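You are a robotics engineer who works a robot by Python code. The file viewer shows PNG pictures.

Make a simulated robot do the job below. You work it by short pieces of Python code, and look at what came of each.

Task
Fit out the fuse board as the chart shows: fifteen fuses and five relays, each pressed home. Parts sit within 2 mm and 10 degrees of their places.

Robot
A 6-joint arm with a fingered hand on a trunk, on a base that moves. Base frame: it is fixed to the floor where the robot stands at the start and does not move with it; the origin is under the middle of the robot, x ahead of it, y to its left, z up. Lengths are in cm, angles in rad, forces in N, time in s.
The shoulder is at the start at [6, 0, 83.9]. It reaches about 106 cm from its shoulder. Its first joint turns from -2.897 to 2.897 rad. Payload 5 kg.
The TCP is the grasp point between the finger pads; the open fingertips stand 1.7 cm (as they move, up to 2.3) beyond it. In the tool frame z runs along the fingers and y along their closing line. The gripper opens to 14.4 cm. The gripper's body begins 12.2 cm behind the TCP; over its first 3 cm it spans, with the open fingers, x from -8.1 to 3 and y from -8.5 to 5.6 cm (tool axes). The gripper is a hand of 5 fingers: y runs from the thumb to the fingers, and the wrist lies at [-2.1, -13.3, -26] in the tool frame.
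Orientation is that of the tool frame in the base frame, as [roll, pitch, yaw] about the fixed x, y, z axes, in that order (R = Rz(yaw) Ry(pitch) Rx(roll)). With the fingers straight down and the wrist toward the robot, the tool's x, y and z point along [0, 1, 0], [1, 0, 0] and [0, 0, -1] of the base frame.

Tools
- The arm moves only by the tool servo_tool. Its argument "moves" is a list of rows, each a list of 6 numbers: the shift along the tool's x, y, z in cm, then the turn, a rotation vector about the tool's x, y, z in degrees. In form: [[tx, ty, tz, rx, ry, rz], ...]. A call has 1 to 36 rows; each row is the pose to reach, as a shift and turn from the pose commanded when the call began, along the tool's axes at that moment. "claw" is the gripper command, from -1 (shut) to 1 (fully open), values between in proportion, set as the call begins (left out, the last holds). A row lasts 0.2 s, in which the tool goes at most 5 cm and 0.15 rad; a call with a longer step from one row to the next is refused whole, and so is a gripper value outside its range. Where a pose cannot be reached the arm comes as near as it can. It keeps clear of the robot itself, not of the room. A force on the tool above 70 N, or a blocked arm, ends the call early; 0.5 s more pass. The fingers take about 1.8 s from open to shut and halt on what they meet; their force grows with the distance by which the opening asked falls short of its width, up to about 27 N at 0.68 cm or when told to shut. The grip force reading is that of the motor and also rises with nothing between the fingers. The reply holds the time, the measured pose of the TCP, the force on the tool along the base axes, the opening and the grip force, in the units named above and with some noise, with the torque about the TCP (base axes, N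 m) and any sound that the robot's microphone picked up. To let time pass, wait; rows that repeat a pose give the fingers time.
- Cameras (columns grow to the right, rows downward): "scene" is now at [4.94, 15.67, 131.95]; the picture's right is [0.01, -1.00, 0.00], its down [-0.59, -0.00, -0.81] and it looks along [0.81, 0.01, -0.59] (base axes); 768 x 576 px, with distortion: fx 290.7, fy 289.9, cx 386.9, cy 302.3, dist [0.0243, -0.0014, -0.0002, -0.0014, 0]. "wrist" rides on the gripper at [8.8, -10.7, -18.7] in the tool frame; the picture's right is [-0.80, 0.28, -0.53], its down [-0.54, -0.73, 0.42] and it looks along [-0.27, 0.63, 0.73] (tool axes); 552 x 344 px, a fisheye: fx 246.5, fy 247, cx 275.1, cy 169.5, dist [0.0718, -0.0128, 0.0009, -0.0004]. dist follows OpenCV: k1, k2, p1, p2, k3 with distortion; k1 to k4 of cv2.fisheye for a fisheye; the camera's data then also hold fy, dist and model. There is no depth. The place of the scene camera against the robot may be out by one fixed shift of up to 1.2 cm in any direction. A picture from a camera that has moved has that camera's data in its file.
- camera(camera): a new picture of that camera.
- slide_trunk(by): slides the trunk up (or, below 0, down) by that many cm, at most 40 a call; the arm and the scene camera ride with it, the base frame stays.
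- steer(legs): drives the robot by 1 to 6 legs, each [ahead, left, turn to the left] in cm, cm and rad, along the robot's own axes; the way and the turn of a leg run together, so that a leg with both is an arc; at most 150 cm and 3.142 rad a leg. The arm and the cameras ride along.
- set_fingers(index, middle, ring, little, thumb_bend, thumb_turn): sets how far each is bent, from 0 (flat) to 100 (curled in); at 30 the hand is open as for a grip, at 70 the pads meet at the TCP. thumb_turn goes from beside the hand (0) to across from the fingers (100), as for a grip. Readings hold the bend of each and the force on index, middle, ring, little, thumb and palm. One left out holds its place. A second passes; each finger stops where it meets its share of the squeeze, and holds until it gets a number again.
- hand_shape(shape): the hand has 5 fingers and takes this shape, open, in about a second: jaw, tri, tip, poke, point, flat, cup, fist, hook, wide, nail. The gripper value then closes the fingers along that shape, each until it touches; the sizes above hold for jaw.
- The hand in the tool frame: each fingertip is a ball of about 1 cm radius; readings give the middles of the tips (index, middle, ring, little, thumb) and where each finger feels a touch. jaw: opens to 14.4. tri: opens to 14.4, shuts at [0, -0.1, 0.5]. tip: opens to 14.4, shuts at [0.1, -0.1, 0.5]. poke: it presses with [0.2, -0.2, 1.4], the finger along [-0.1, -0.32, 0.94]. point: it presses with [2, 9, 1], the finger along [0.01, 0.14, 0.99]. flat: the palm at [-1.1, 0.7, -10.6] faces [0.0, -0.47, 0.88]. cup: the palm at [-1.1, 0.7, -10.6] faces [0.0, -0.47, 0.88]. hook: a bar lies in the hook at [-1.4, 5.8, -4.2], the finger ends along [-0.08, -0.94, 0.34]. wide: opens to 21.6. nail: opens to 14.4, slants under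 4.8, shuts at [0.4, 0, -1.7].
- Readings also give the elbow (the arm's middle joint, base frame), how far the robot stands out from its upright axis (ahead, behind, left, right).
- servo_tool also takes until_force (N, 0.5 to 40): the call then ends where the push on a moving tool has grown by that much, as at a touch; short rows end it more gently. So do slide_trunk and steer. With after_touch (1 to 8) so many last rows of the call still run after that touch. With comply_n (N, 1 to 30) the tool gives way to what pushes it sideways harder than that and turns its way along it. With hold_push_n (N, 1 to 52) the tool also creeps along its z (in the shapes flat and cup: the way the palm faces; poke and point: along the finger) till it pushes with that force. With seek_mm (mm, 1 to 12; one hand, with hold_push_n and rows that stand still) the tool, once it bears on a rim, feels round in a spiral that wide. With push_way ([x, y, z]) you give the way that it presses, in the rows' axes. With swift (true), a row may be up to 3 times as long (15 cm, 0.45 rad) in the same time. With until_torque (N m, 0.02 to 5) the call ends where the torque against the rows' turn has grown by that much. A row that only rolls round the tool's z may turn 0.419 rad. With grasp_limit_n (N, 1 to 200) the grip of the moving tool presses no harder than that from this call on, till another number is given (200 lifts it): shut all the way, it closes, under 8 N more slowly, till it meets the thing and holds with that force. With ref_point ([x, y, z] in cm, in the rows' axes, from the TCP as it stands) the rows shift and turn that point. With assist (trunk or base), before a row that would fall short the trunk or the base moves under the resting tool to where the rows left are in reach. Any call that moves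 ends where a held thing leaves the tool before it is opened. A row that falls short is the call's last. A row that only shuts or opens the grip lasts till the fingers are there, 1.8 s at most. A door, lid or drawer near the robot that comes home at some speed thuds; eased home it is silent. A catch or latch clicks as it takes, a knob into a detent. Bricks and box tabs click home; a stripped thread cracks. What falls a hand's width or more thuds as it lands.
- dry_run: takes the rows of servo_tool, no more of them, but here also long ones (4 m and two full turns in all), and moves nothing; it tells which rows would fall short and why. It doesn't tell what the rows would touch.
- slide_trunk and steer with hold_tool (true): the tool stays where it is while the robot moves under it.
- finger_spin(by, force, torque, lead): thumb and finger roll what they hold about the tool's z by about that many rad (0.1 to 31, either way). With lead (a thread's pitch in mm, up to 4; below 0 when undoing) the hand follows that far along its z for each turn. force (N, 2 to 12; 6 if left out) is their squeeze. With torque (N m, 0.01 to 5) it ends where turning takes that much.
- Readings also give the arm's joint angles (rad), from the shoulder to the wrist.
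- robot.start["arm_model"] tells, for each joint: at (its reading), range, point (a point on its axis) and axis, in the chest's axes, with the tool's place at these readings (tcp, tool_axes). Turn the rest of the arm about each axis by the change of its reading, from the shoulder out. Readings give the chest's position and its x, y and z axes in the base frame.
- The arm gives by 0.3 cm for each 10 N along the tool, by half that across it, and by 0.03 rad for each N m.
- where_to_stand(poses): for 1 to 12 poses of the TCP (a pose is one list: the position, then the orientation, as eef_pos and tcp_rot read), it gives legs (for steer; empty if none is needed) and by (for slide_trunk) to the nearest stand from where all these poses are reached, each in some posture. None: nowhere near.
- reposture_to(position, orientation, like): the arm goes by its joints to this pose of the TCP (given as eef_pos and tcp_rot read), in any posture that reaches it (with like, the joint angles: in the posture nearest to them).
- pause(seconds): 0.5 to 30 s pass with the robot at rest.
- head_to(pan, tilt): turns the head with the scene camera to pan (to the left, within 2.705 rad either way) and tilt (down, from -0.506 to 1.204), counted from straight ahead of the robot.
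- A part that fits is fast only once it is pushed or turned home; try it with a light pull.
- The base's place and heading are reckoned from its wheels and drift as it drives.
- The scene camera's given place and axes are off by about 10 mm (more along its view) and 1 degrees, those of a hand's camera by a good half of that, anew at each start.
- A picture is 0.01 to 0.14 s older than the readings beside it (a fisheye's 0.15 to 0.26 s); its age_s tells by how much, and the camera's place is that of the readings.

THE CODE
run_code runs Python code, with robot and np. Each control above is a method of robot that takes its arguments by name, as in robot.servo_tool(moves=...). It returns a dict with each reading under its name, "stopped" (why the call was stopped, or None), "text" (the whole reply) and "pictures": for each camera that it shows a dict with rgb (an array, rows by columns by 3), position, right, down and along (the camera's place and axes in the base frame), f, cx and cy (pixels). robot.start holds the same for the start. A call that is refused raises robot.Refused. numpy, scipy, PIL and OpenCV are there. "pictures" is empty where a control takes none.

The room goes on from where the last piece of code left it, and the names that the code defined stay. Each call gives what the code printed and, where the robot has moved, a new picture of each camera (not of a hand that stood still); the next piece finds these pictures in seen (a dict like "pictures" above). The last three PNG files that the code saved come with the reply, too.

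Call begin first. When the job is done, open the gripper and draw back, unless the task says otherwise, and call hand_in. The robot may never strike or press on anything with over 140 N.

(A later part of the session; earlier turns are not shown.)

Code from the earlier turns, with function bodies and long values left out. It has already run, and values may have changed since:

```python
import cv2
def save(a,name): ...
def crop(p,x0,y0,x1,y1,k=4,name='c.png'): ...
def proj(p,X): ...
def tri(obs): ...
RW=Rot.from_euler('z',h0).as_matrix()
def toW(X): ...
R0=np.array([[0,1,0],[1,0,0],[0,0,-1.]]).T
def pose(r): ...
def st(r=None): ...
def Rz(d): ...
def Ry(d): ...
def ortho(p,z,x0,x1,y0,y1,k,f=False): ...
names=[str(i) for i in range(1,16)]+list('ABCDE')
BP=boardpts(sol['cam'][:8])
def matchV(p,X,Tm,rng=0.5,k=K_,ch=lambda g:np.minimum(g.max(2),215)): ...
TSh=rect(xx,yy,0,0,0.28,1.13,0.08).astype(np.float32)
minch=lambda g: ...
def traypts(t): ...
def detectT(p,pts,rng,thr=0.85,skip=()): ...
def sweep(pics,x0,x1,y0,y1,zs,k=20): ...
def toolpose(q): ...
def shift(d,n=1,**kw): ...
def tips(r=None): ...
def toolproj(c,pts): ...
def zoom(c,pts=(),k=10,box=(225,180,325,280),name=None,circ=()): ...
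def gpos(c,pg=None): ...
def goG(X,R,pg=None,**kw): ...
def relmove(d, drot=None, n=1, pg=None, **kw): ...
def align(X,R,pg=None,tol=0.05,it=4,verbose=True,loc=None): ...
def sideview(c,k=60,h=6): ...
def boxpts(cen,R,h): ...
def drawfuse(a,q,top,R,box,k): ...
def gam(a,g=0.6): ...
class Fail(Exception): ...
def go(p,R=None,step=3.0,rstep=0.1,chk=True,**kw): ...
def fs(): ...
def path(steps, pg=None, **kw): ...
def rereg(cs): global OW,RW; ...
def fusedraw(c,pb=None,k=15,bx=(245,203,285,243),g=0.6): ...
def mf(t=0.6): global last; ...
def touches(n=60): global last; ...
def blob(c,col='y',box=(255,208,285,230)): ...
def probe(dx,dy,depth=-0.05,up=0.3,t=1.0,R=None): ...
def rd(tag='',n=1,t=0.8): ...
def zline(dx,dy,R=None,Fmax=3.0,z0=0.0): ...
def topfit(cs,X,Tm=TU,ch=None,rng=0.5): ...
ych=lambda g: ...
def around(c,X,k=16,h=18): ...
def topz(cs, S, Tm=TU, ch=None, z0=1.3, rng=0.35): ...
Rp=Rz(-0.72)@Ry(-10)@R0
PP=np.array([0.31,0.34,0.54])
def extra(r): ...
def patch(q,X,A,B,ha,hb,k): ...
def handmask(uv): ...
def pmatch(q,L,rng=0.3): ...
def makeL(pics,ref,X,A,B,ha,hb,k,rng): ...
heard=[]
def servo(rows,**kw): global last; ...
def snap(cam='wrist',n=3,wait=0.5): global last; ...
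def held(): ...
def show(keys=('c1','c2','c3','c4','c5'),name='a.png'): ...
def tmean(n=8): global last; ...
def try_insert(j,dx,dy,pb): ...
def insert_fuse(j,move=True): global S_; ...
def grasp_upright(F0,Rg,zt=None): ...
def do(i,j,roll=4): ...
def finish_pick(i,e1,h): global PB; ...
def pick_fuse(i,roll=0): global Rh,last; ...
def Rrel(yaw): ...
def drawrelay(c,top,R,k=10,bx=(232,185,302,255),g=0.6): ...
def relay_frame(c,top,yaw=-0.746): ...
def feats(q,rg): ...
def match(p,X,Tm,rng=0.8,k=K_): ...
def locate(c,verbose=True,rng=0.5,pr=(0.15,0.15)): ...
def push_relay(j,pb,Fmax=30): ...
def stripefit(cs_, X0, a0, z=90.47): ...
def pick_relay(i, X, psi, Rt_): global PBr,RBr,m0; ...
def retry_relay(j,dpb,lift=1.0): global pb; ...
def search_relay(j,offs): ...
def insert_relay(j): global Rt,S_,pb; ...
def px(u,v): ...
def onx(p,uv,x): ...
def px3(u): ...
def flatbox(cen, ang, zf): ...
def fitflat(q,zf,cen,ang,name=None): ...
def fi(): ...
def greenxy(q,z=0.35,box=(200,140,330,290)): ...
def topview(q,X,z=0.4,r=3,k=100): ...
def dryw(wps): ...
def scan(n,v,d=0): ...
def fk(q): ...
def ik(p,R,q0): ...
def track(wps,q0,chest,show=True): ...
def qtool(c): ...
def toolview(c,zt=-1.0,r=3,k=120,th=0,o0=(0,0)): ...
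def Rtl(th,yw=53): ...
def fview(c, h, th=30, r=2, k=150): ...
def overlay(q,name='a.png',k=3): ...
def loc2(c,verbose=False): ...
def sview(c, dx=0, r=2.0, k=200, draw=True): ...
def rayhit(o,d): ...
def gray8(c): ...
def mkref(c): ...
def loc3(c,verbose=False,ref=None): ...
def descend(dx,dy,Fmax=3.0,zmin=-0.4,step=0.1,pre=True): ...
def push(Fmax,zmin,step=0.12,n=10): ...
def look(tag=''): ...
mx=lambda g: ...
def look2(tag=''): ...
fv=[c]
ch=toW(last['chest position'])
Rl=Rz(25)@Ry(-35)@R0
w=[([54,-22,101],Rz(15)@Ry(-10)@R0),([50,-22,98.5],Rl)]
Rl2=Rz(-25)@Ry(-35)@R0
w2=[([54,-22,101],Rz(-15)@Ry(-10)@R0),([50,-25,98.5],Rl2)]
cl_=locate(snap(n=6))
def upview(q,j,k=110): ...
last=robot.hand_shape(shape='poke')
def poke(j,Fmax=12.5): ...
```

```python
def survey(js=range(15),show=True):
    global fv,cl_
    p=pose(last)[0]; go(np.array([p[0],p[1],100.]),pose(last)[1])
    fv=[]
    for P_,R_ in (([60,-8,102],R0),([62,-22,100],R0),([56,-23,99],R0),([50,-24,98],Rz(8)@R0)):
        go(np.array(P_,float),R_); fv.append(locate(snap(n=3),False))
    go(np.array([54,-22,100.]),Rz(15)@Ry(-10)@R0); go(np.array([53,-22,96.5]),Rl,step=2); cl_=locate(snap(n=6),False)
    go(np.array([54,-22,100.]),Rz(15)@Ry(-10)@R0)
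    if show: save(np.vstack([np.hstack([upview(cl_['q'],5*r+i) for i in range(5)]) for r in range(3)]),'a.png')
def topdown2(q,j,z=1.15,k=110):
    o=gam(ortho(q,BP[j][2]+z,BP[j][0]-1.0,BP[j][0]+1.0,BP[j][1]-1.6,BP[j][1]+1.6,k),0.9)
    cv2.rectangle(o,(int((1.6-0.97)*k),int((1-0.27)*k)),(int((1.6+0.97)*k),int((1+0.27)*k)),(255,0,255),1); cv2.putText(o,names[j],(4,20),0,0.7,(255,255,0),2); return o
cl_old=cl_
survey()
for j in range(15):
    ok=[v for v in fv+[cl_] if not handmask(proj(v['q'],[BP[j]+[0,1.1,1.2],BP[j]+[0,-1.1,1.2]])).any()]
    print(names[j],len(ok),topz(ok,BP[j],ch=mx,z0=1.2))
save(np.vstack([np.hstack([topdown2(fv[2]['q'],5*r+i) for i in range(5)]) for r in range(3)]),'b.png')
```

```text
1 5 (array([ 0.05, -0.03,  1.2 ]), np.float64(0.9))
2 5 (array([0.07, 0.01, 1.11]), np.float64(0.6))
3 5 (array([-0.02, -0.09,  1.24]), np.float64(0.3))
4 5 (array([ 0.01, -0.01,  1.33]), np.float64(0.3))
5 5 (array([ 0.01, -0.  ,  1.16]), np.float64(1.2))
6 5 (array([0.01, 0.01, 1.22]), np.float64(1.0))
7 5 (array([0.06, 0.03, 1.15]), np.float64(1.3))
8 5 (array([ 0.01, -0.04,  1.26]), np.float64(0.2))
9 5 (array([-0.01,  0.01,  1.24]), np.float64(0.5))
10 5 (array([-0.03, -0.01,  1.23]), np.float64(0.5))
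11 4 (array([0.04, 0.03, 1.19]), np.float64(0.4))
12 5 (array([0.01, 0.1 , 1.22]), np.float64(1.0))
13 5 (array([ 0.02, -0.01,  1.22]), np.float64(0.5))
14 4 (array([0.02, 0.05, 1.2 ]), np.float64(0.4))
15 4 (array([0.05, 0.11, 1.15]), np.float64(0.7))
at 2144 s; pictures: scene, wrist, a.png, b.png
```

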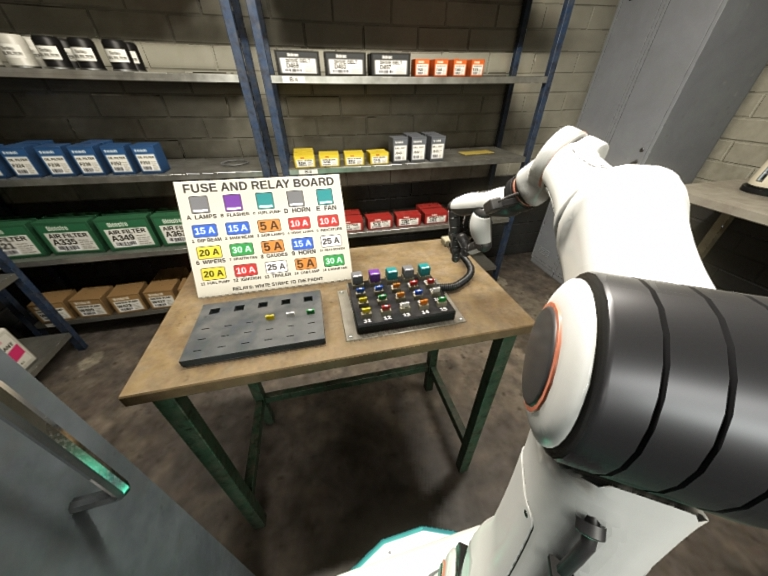

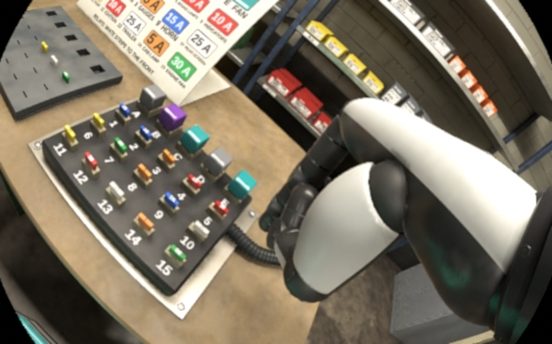

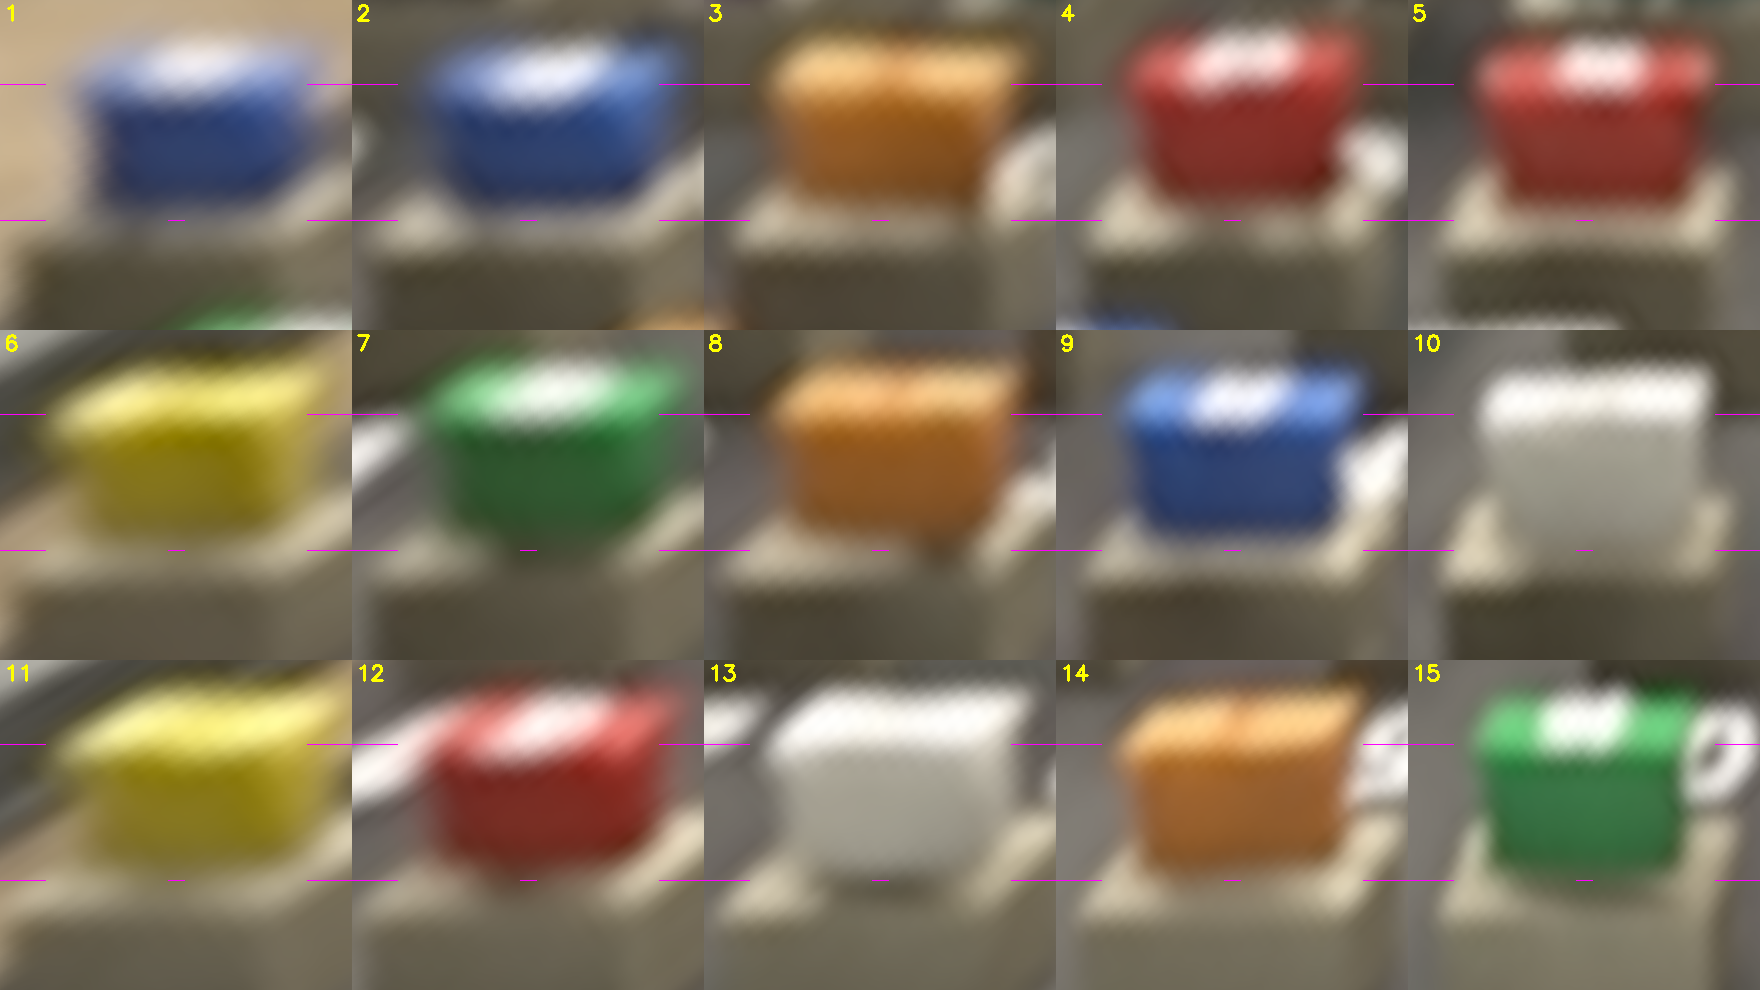

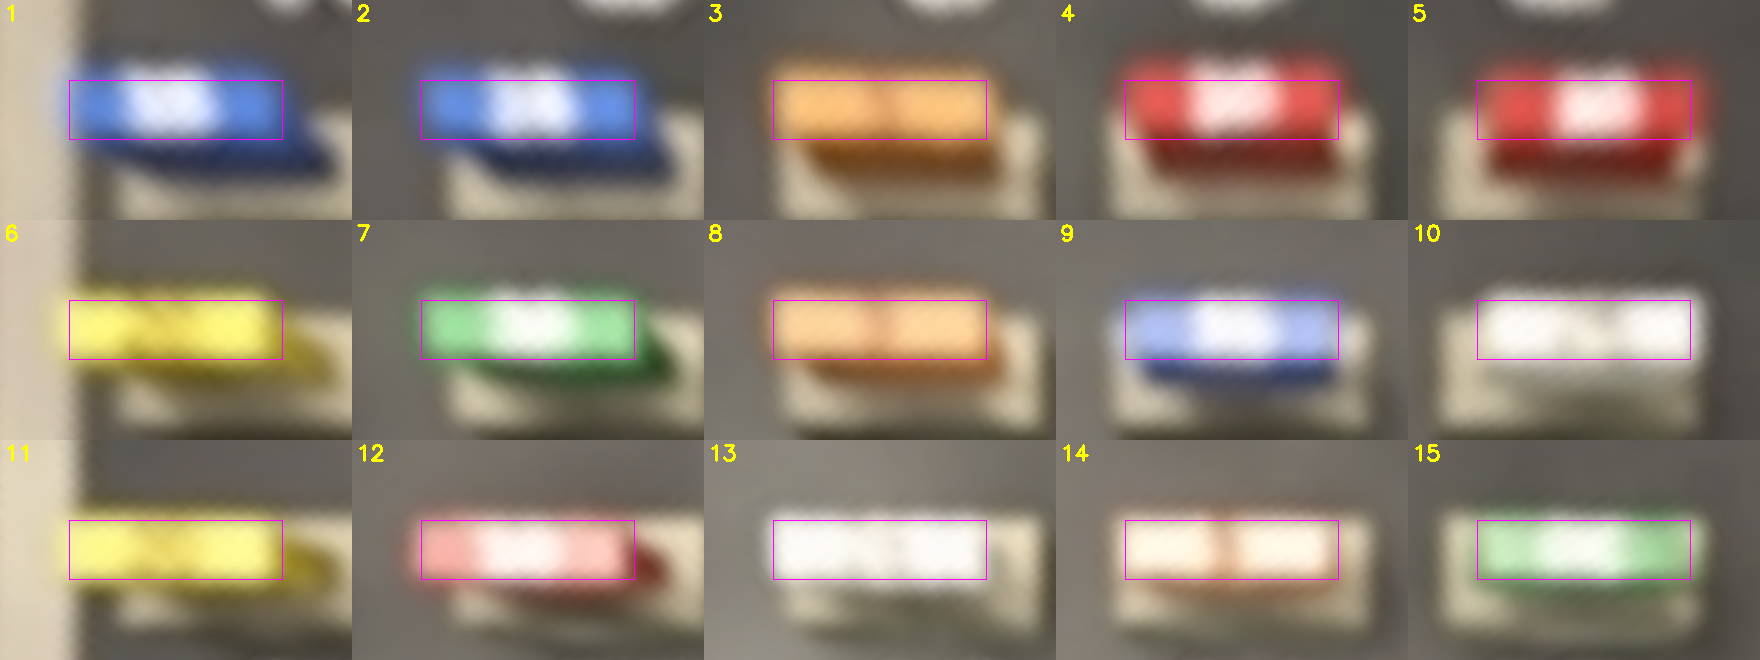

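```python
def poke(j,Fmax=11.0):
    S=BP[j]; tgt=np.array([-0.03,0.0])
    goG(S+[0,0,4.6],Rp,PP,step=2.5); goG(S+[0,0,2.9],Rp,PP,step=1)
    c=align(S+[tgt[0],0,2.7],Rp,PP,tol=0.06,verbose=False)
    shift([0,0,-0.35],2); log=[]; n0=len(heard)
    for k in range(12):
        c=locate(snap(n=1),False); F=np.array(last['mean force'])@RW; g=gpos(c,PP)-S
        log.append((g,F))
        if F[2]>Fmax or g[2]<1.65 or np.abs(F[:2]).max()>4.5: break
        shift(np.r_[np.clip((tgt-g[:2])*0.5,-0.05,0.05),-0.19])
    print(names[j],' '.join('(%.2f|%.1f)'%(g[2],F[2]) for g,F in log),'xy',g[:2],'Fxy',F[:2],'n',c['n'],heard[n0:])
    shift([0,0,2.7],3)
go(np.array([55,-16,99.]),Rp)
for j in (3,4,9,8,2,7,12,11,6,5,10): poke(j)
```

```text
4 (2.37|0.0) (2.28|2.2) (2.13|2.3) (2.06|5.5) (2.00|5.9) (1.94|8.3) (1.93|12.1) xy [ 0.01 -0.01] Fxy [-1.39 -0.05] n 20 []
5 (2.43|0.4) (2.25|0.1) (2.07|1.7) (2.04|4.9) (1.96|7.5) (1.92|8.7) (1.84|11.5) xy [ 0.04 -0.06] Fxy [ 0.56 -0.68] n 20 []
10 (2.42|-0.3) (2.20|0.6) (2.12|2.1) (2.05|4.5) (1.96|5.9) (1.96|8.9) (1.92|11.6) xy [-0.06 -0.03] Fxy [-0.19 -0.12] n 17 []
9 (2.43|-0.0) (2.20|0.5) (2.08|2.1) (2.01|3.6) (1.95|7.4) (1.89|8.5) (1.92|12.8) xy [-0.11  0.07] Fxy [-2.09 -1.69] n 18 []
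3 (2.34|0.2) (2.14|1.4) (2.07|2.9) (2.02|5.5) (2.00|6.6) (1.94|9.0) (1.90|10.7) (1.85|13.5) xy [ 0.04 -0.04] Fxy [-0.46  1.26] n 21 []
8 (2.40|0.1) (2.26|0.4) (2.12|1.9) (2.05|3.9) (2.03|5.6) (1.93|8.2) (1.87|11.1) xy [-0.06 -0.03] Fxy [-0.79 -0.11] n 21 []
13 (2.30|-0.2) (2.17|1.5) (2.14|2.9) (2.04|5.1) (2.01|8.7) (1.97|11.0) (1.92|14.6) xy [ 0.09 -0.01] Fxy [-1.23 -1.83] n 17 []
12 (2.36|-0.2) (2.23|0.6) (2.10|2.6) (2.00|5.1) (1.98|8.1) (1.95|9.6) (1.89|11.9) xy [ 0.04 -0.03] Fxy [-0.35 -0.73] n 21 []
7 (2.30|0.1) (2.19|0.5) (2.12|2.6) (2.05|3.9) (2.00|5.6) (1.97|8.4) (1.93|11.2) xy [0.04 0.01] Fxy [-1.12 -0.02] n 24 []
6 (2.36|-0.2) (2.21|0.5) (2.19|4.0) (2.06|3.8) (1.96|5.0) (1.95|7.7) (1.93|10.6) (1.92|14.3) xy [-0.05  0.03] Fxy [-0.76 -0.74] n 27 []
11 (2.38|0.0) (2.17|0.4) (2.11|2.2) (2.02|5.6) (1.97|7.8) (1.96|10.0) (1.89|12.3) xy [0.01 0.01] Fxy [ 2.54 -1.93] n 25 []
at 2286 s; pictures: scene, wrist
```

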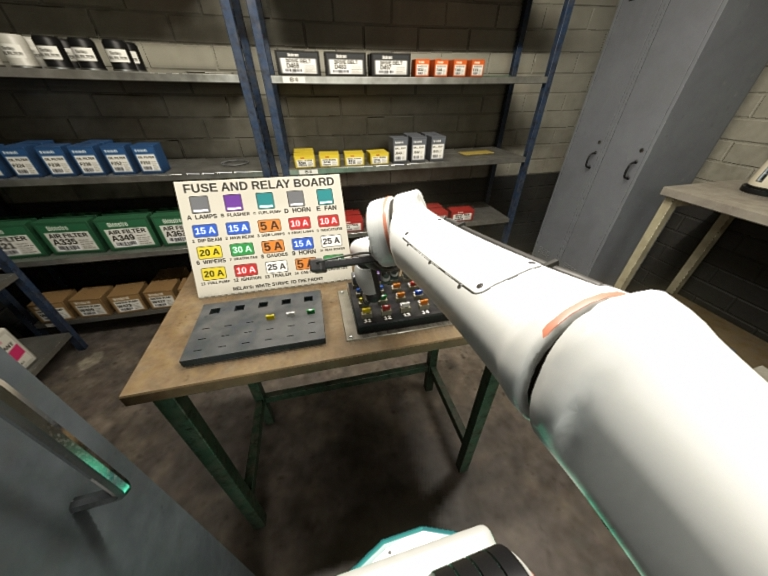

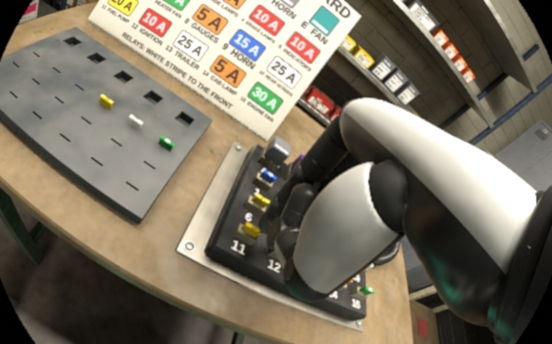

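```python
survey()
for j in range(15):
    ok=[v for v in fv+[cl_] if not handmask(proj(v['q'],[BP[j]+[0,1.1,1.2],BP[j]+[0,-1.1,1.2]])).any()]
    print(names[j],len(ok),topz(ok,BP[j],ch=mx,z0=1.2))
for j in range(15,20):
    obs=[]; X0=BP[j]+[-0.95,0,2.5]
    for v in fv:
        if handmask(proj(v['q'],[X0+[0,1.5,0],X0+[0,-1.5,0]])).any(): continue
        uv,s=matchV(v['q'],X0,TSh,0.6,ch=minch)
        if uv is not None and s>0.75: obs.append((v['q'],uv))
    print(names[j],len(obs),tri(obs)[0]-BP[j] if len(obs)>1 else None)
save(gam(ortho(fv[2]['q'],91.8,45,67,-21,5,45),0.85),'b.png')
go(np.array([50,-26,112.]),R0)
last=robot.hand_shape(shape='jaw'); servo([[0]*6]*2,claw=1)
last=robot.steer(legs=[[-22,0,0]]); st()
last=robot.head_to(pan=0.0,tilt=0.7)
sF=snap('scene',n=4); crop(sF,220,170,560,370,k=5,name='c.png'); print(last['finger_gap'],last['shape'],heard[-3:])
```

```text
1 5 (array([0.07, 0.04, 1.11]), np.float64(1.2))
2 5 (array([0.06, 0.01, 1.15]), np.float64(0.5))
3 5 (array([ 0.01, -0.09,  1.19]), np.float64(0.2))
4 5 (array([-0.01, -0.03,  1.22]), np.float64(0.4))
5 5 (array([-0.01,  0.  ,  1.15]), np.float64(1.3))
6 5 (array([ 0.04, -0.02,  1.16]), np.float64(0.9))
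7 5 (array([0.06, 0.03, 1.11]), np.float64(1.0))
8 5 (array([ 0.  , -0.06,  1.21]), np.float64(0.2))
9 5 (array([0.01, 0.01, 1.22]), np.float64(0.3))
10 5 (array([-0.03, -0.02,  1.19]), np.float64(0.5))
11 4 (array([0.04, 0.01, 1.18]), np.float64(0.8))
12 5 (array([0.03, 0.07, 1.19]), np.float64(0.8))
13 5 (array([ 0.03, -0.06,  1.15]), np.float64(0.5))
14 4 (array([0.02, 0.04, 1.2 ]), np.float64(0.3))
15 4 (array([0.05, 0.13, 1.15]), np.float64(0.9))
A 4 [-0.91 -0.    2.5 ]
B 4 [-0.93  0.05  2.5 ]
C 3 [-0.93 -0.04  2.51]
D 3 [-0.9  -0.02  2.51]
E 3 [-0.92 -0.01  2.43]
t 2304.2 p [ 27.93 -26.35 112.03] rot [-0.11 -0.03 -0.07] F [ 0.53  0.55 -0.3 ] gap 13.76 gf 0.0 q [0.611, 0.134, 0.0, 1.087, -0.143, 1.642, -1.059] elbow [-16.21  -7.57 120.75] chest [-29.38  -2.75  85.94] stop None
13.76 jaw [(1592.7, 'snap'), (1670.8, 'snap'), (2005.2, 'snap')]
at 2307 s; pictures: scene, wrist, a.png, b.png, c.png
```

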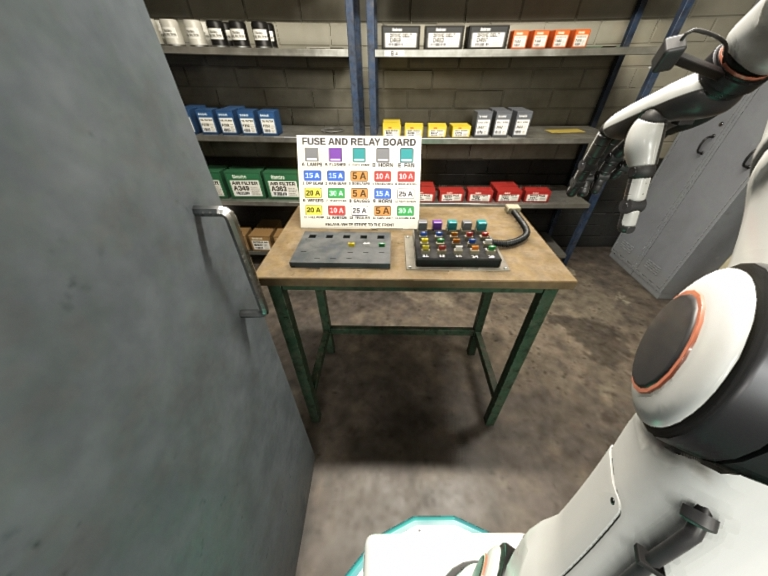

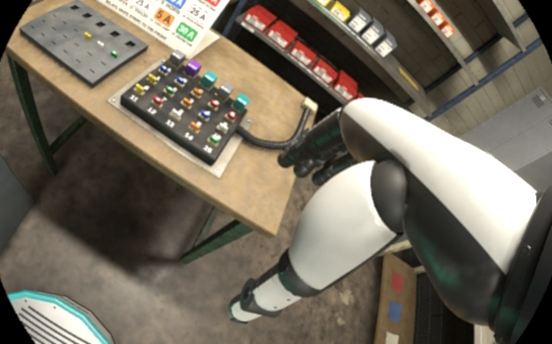

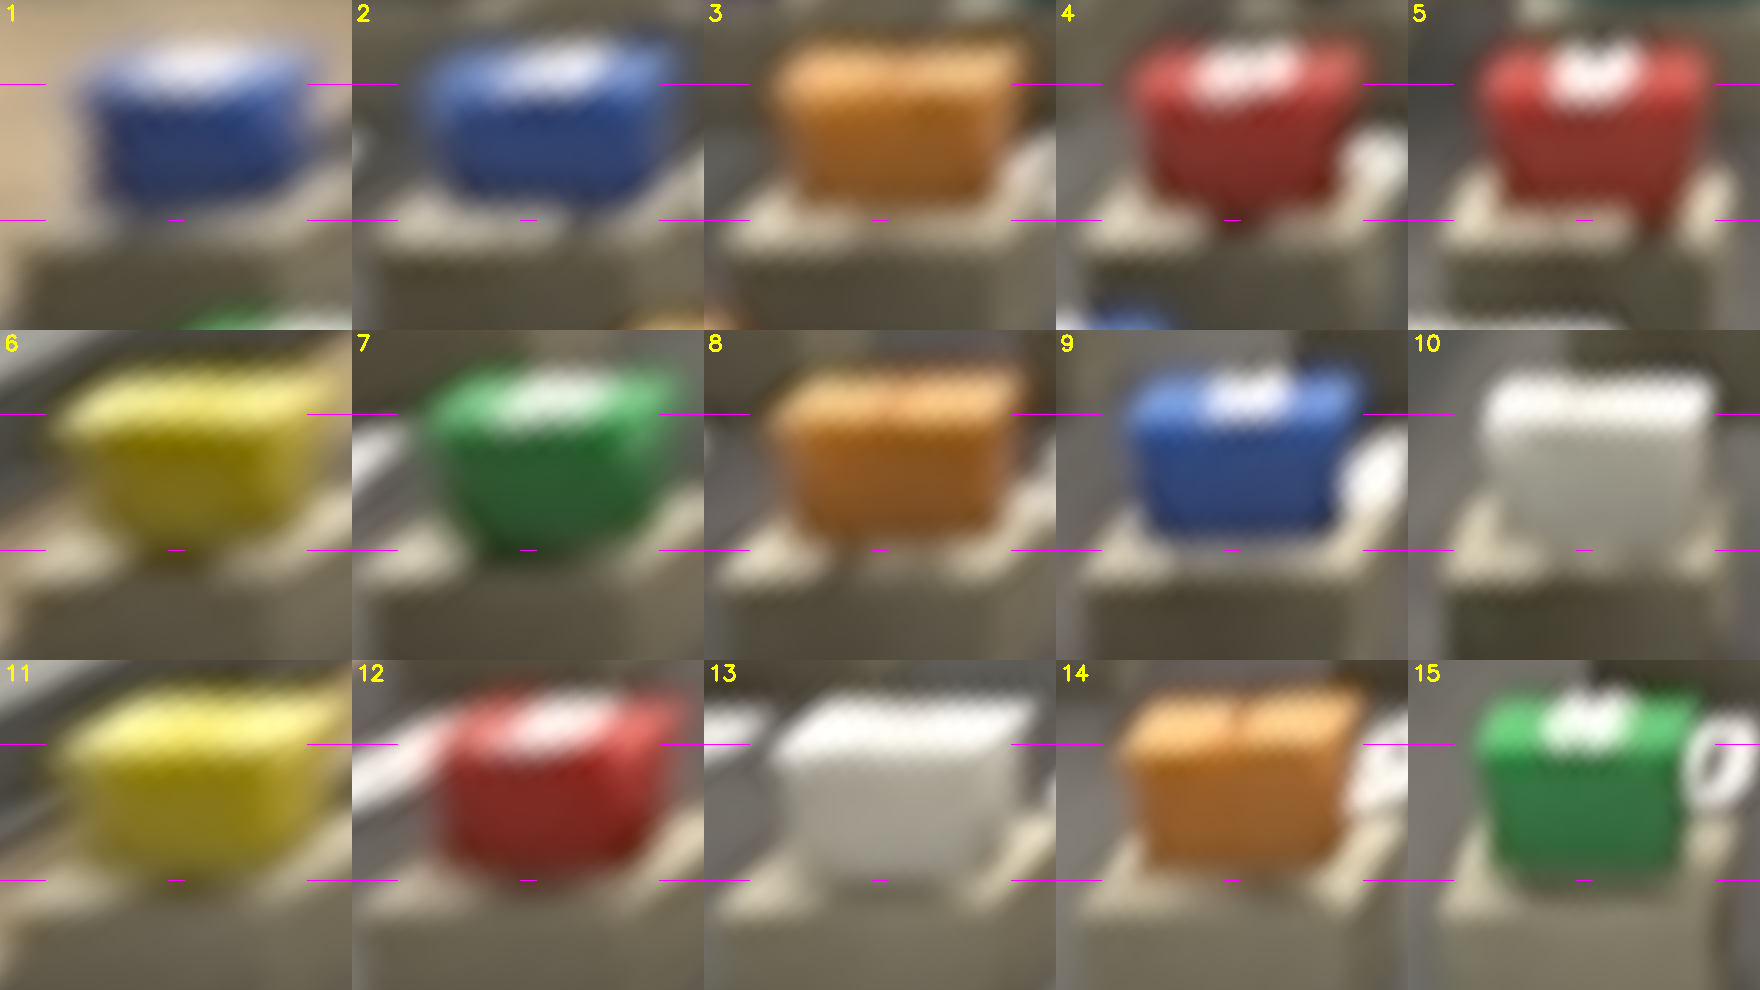

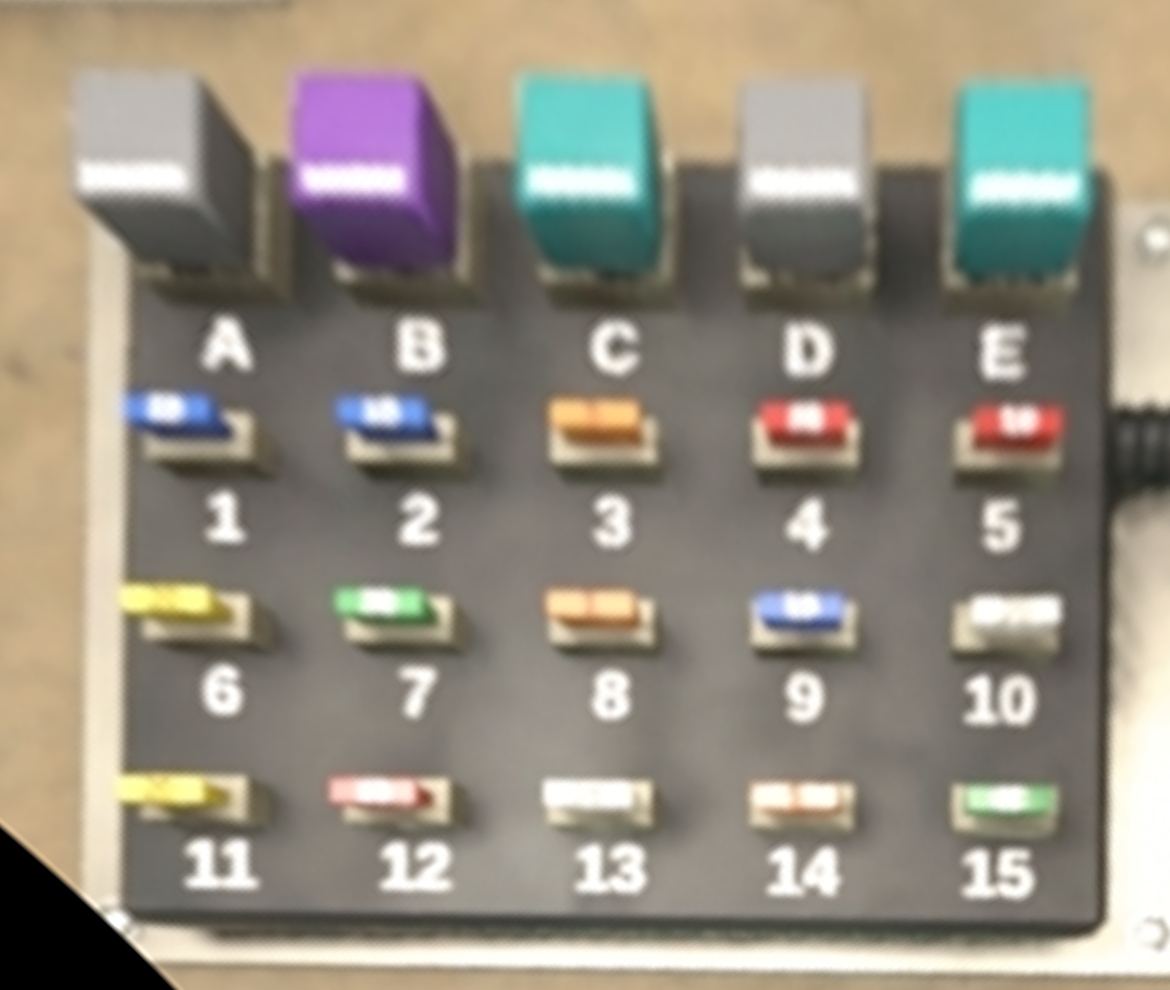

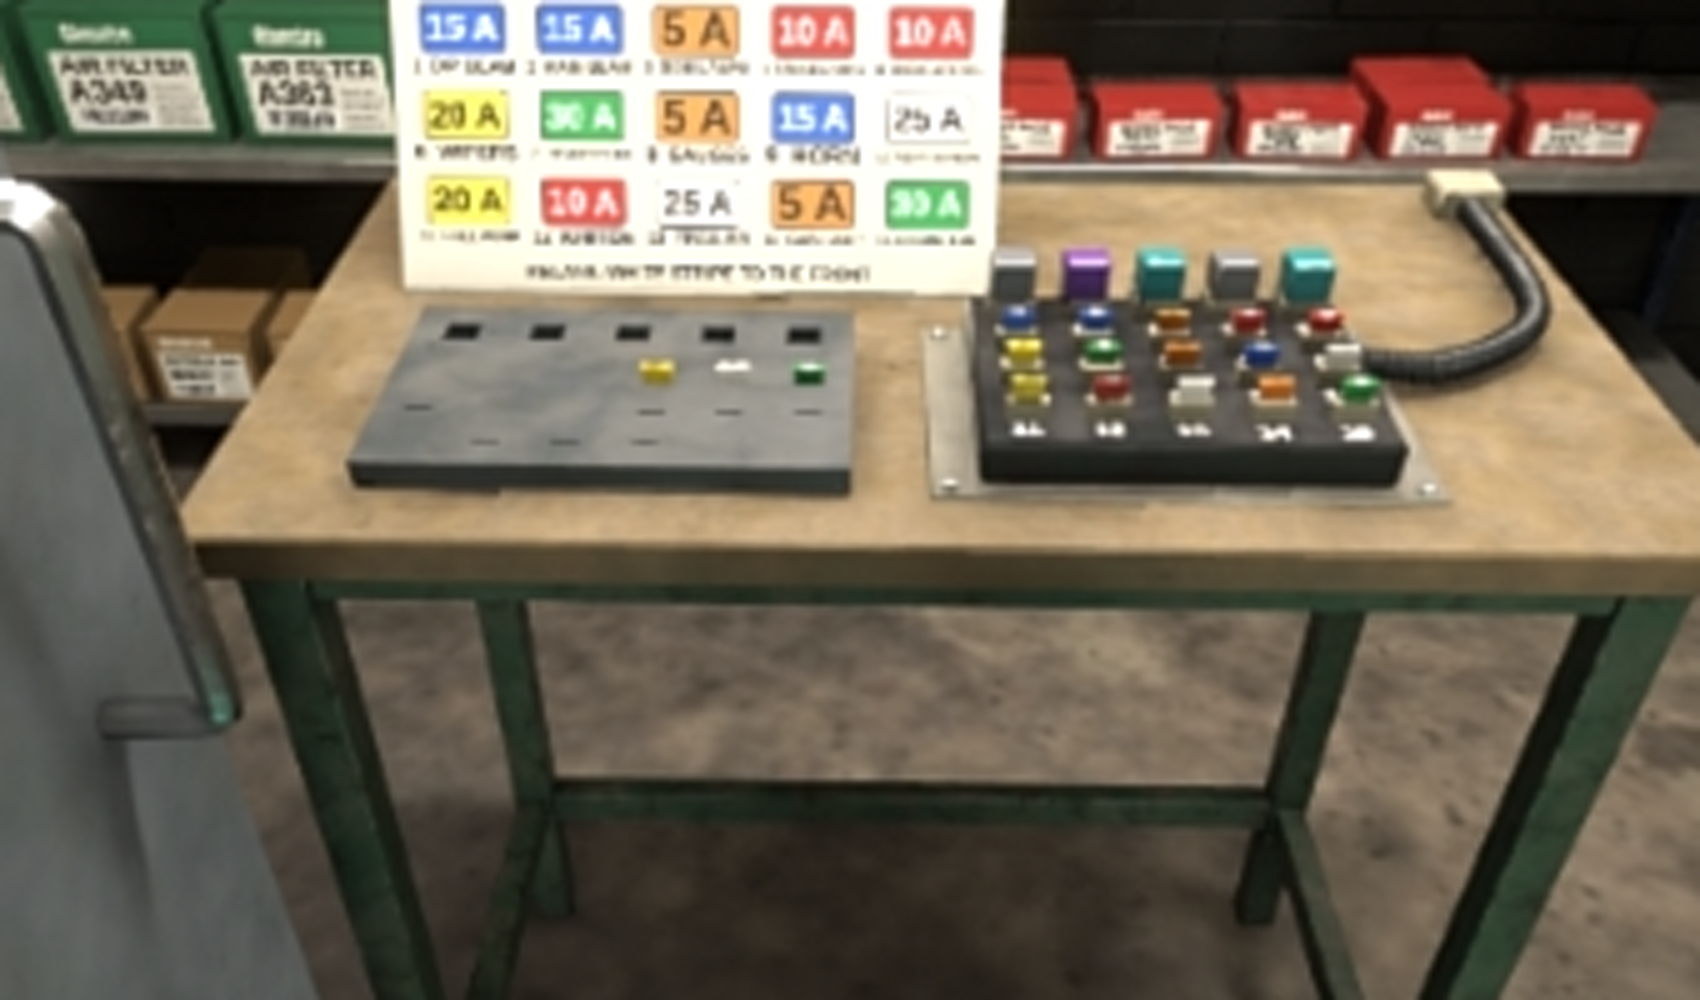

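Request:
hand_in()

```text
Handed in.
```

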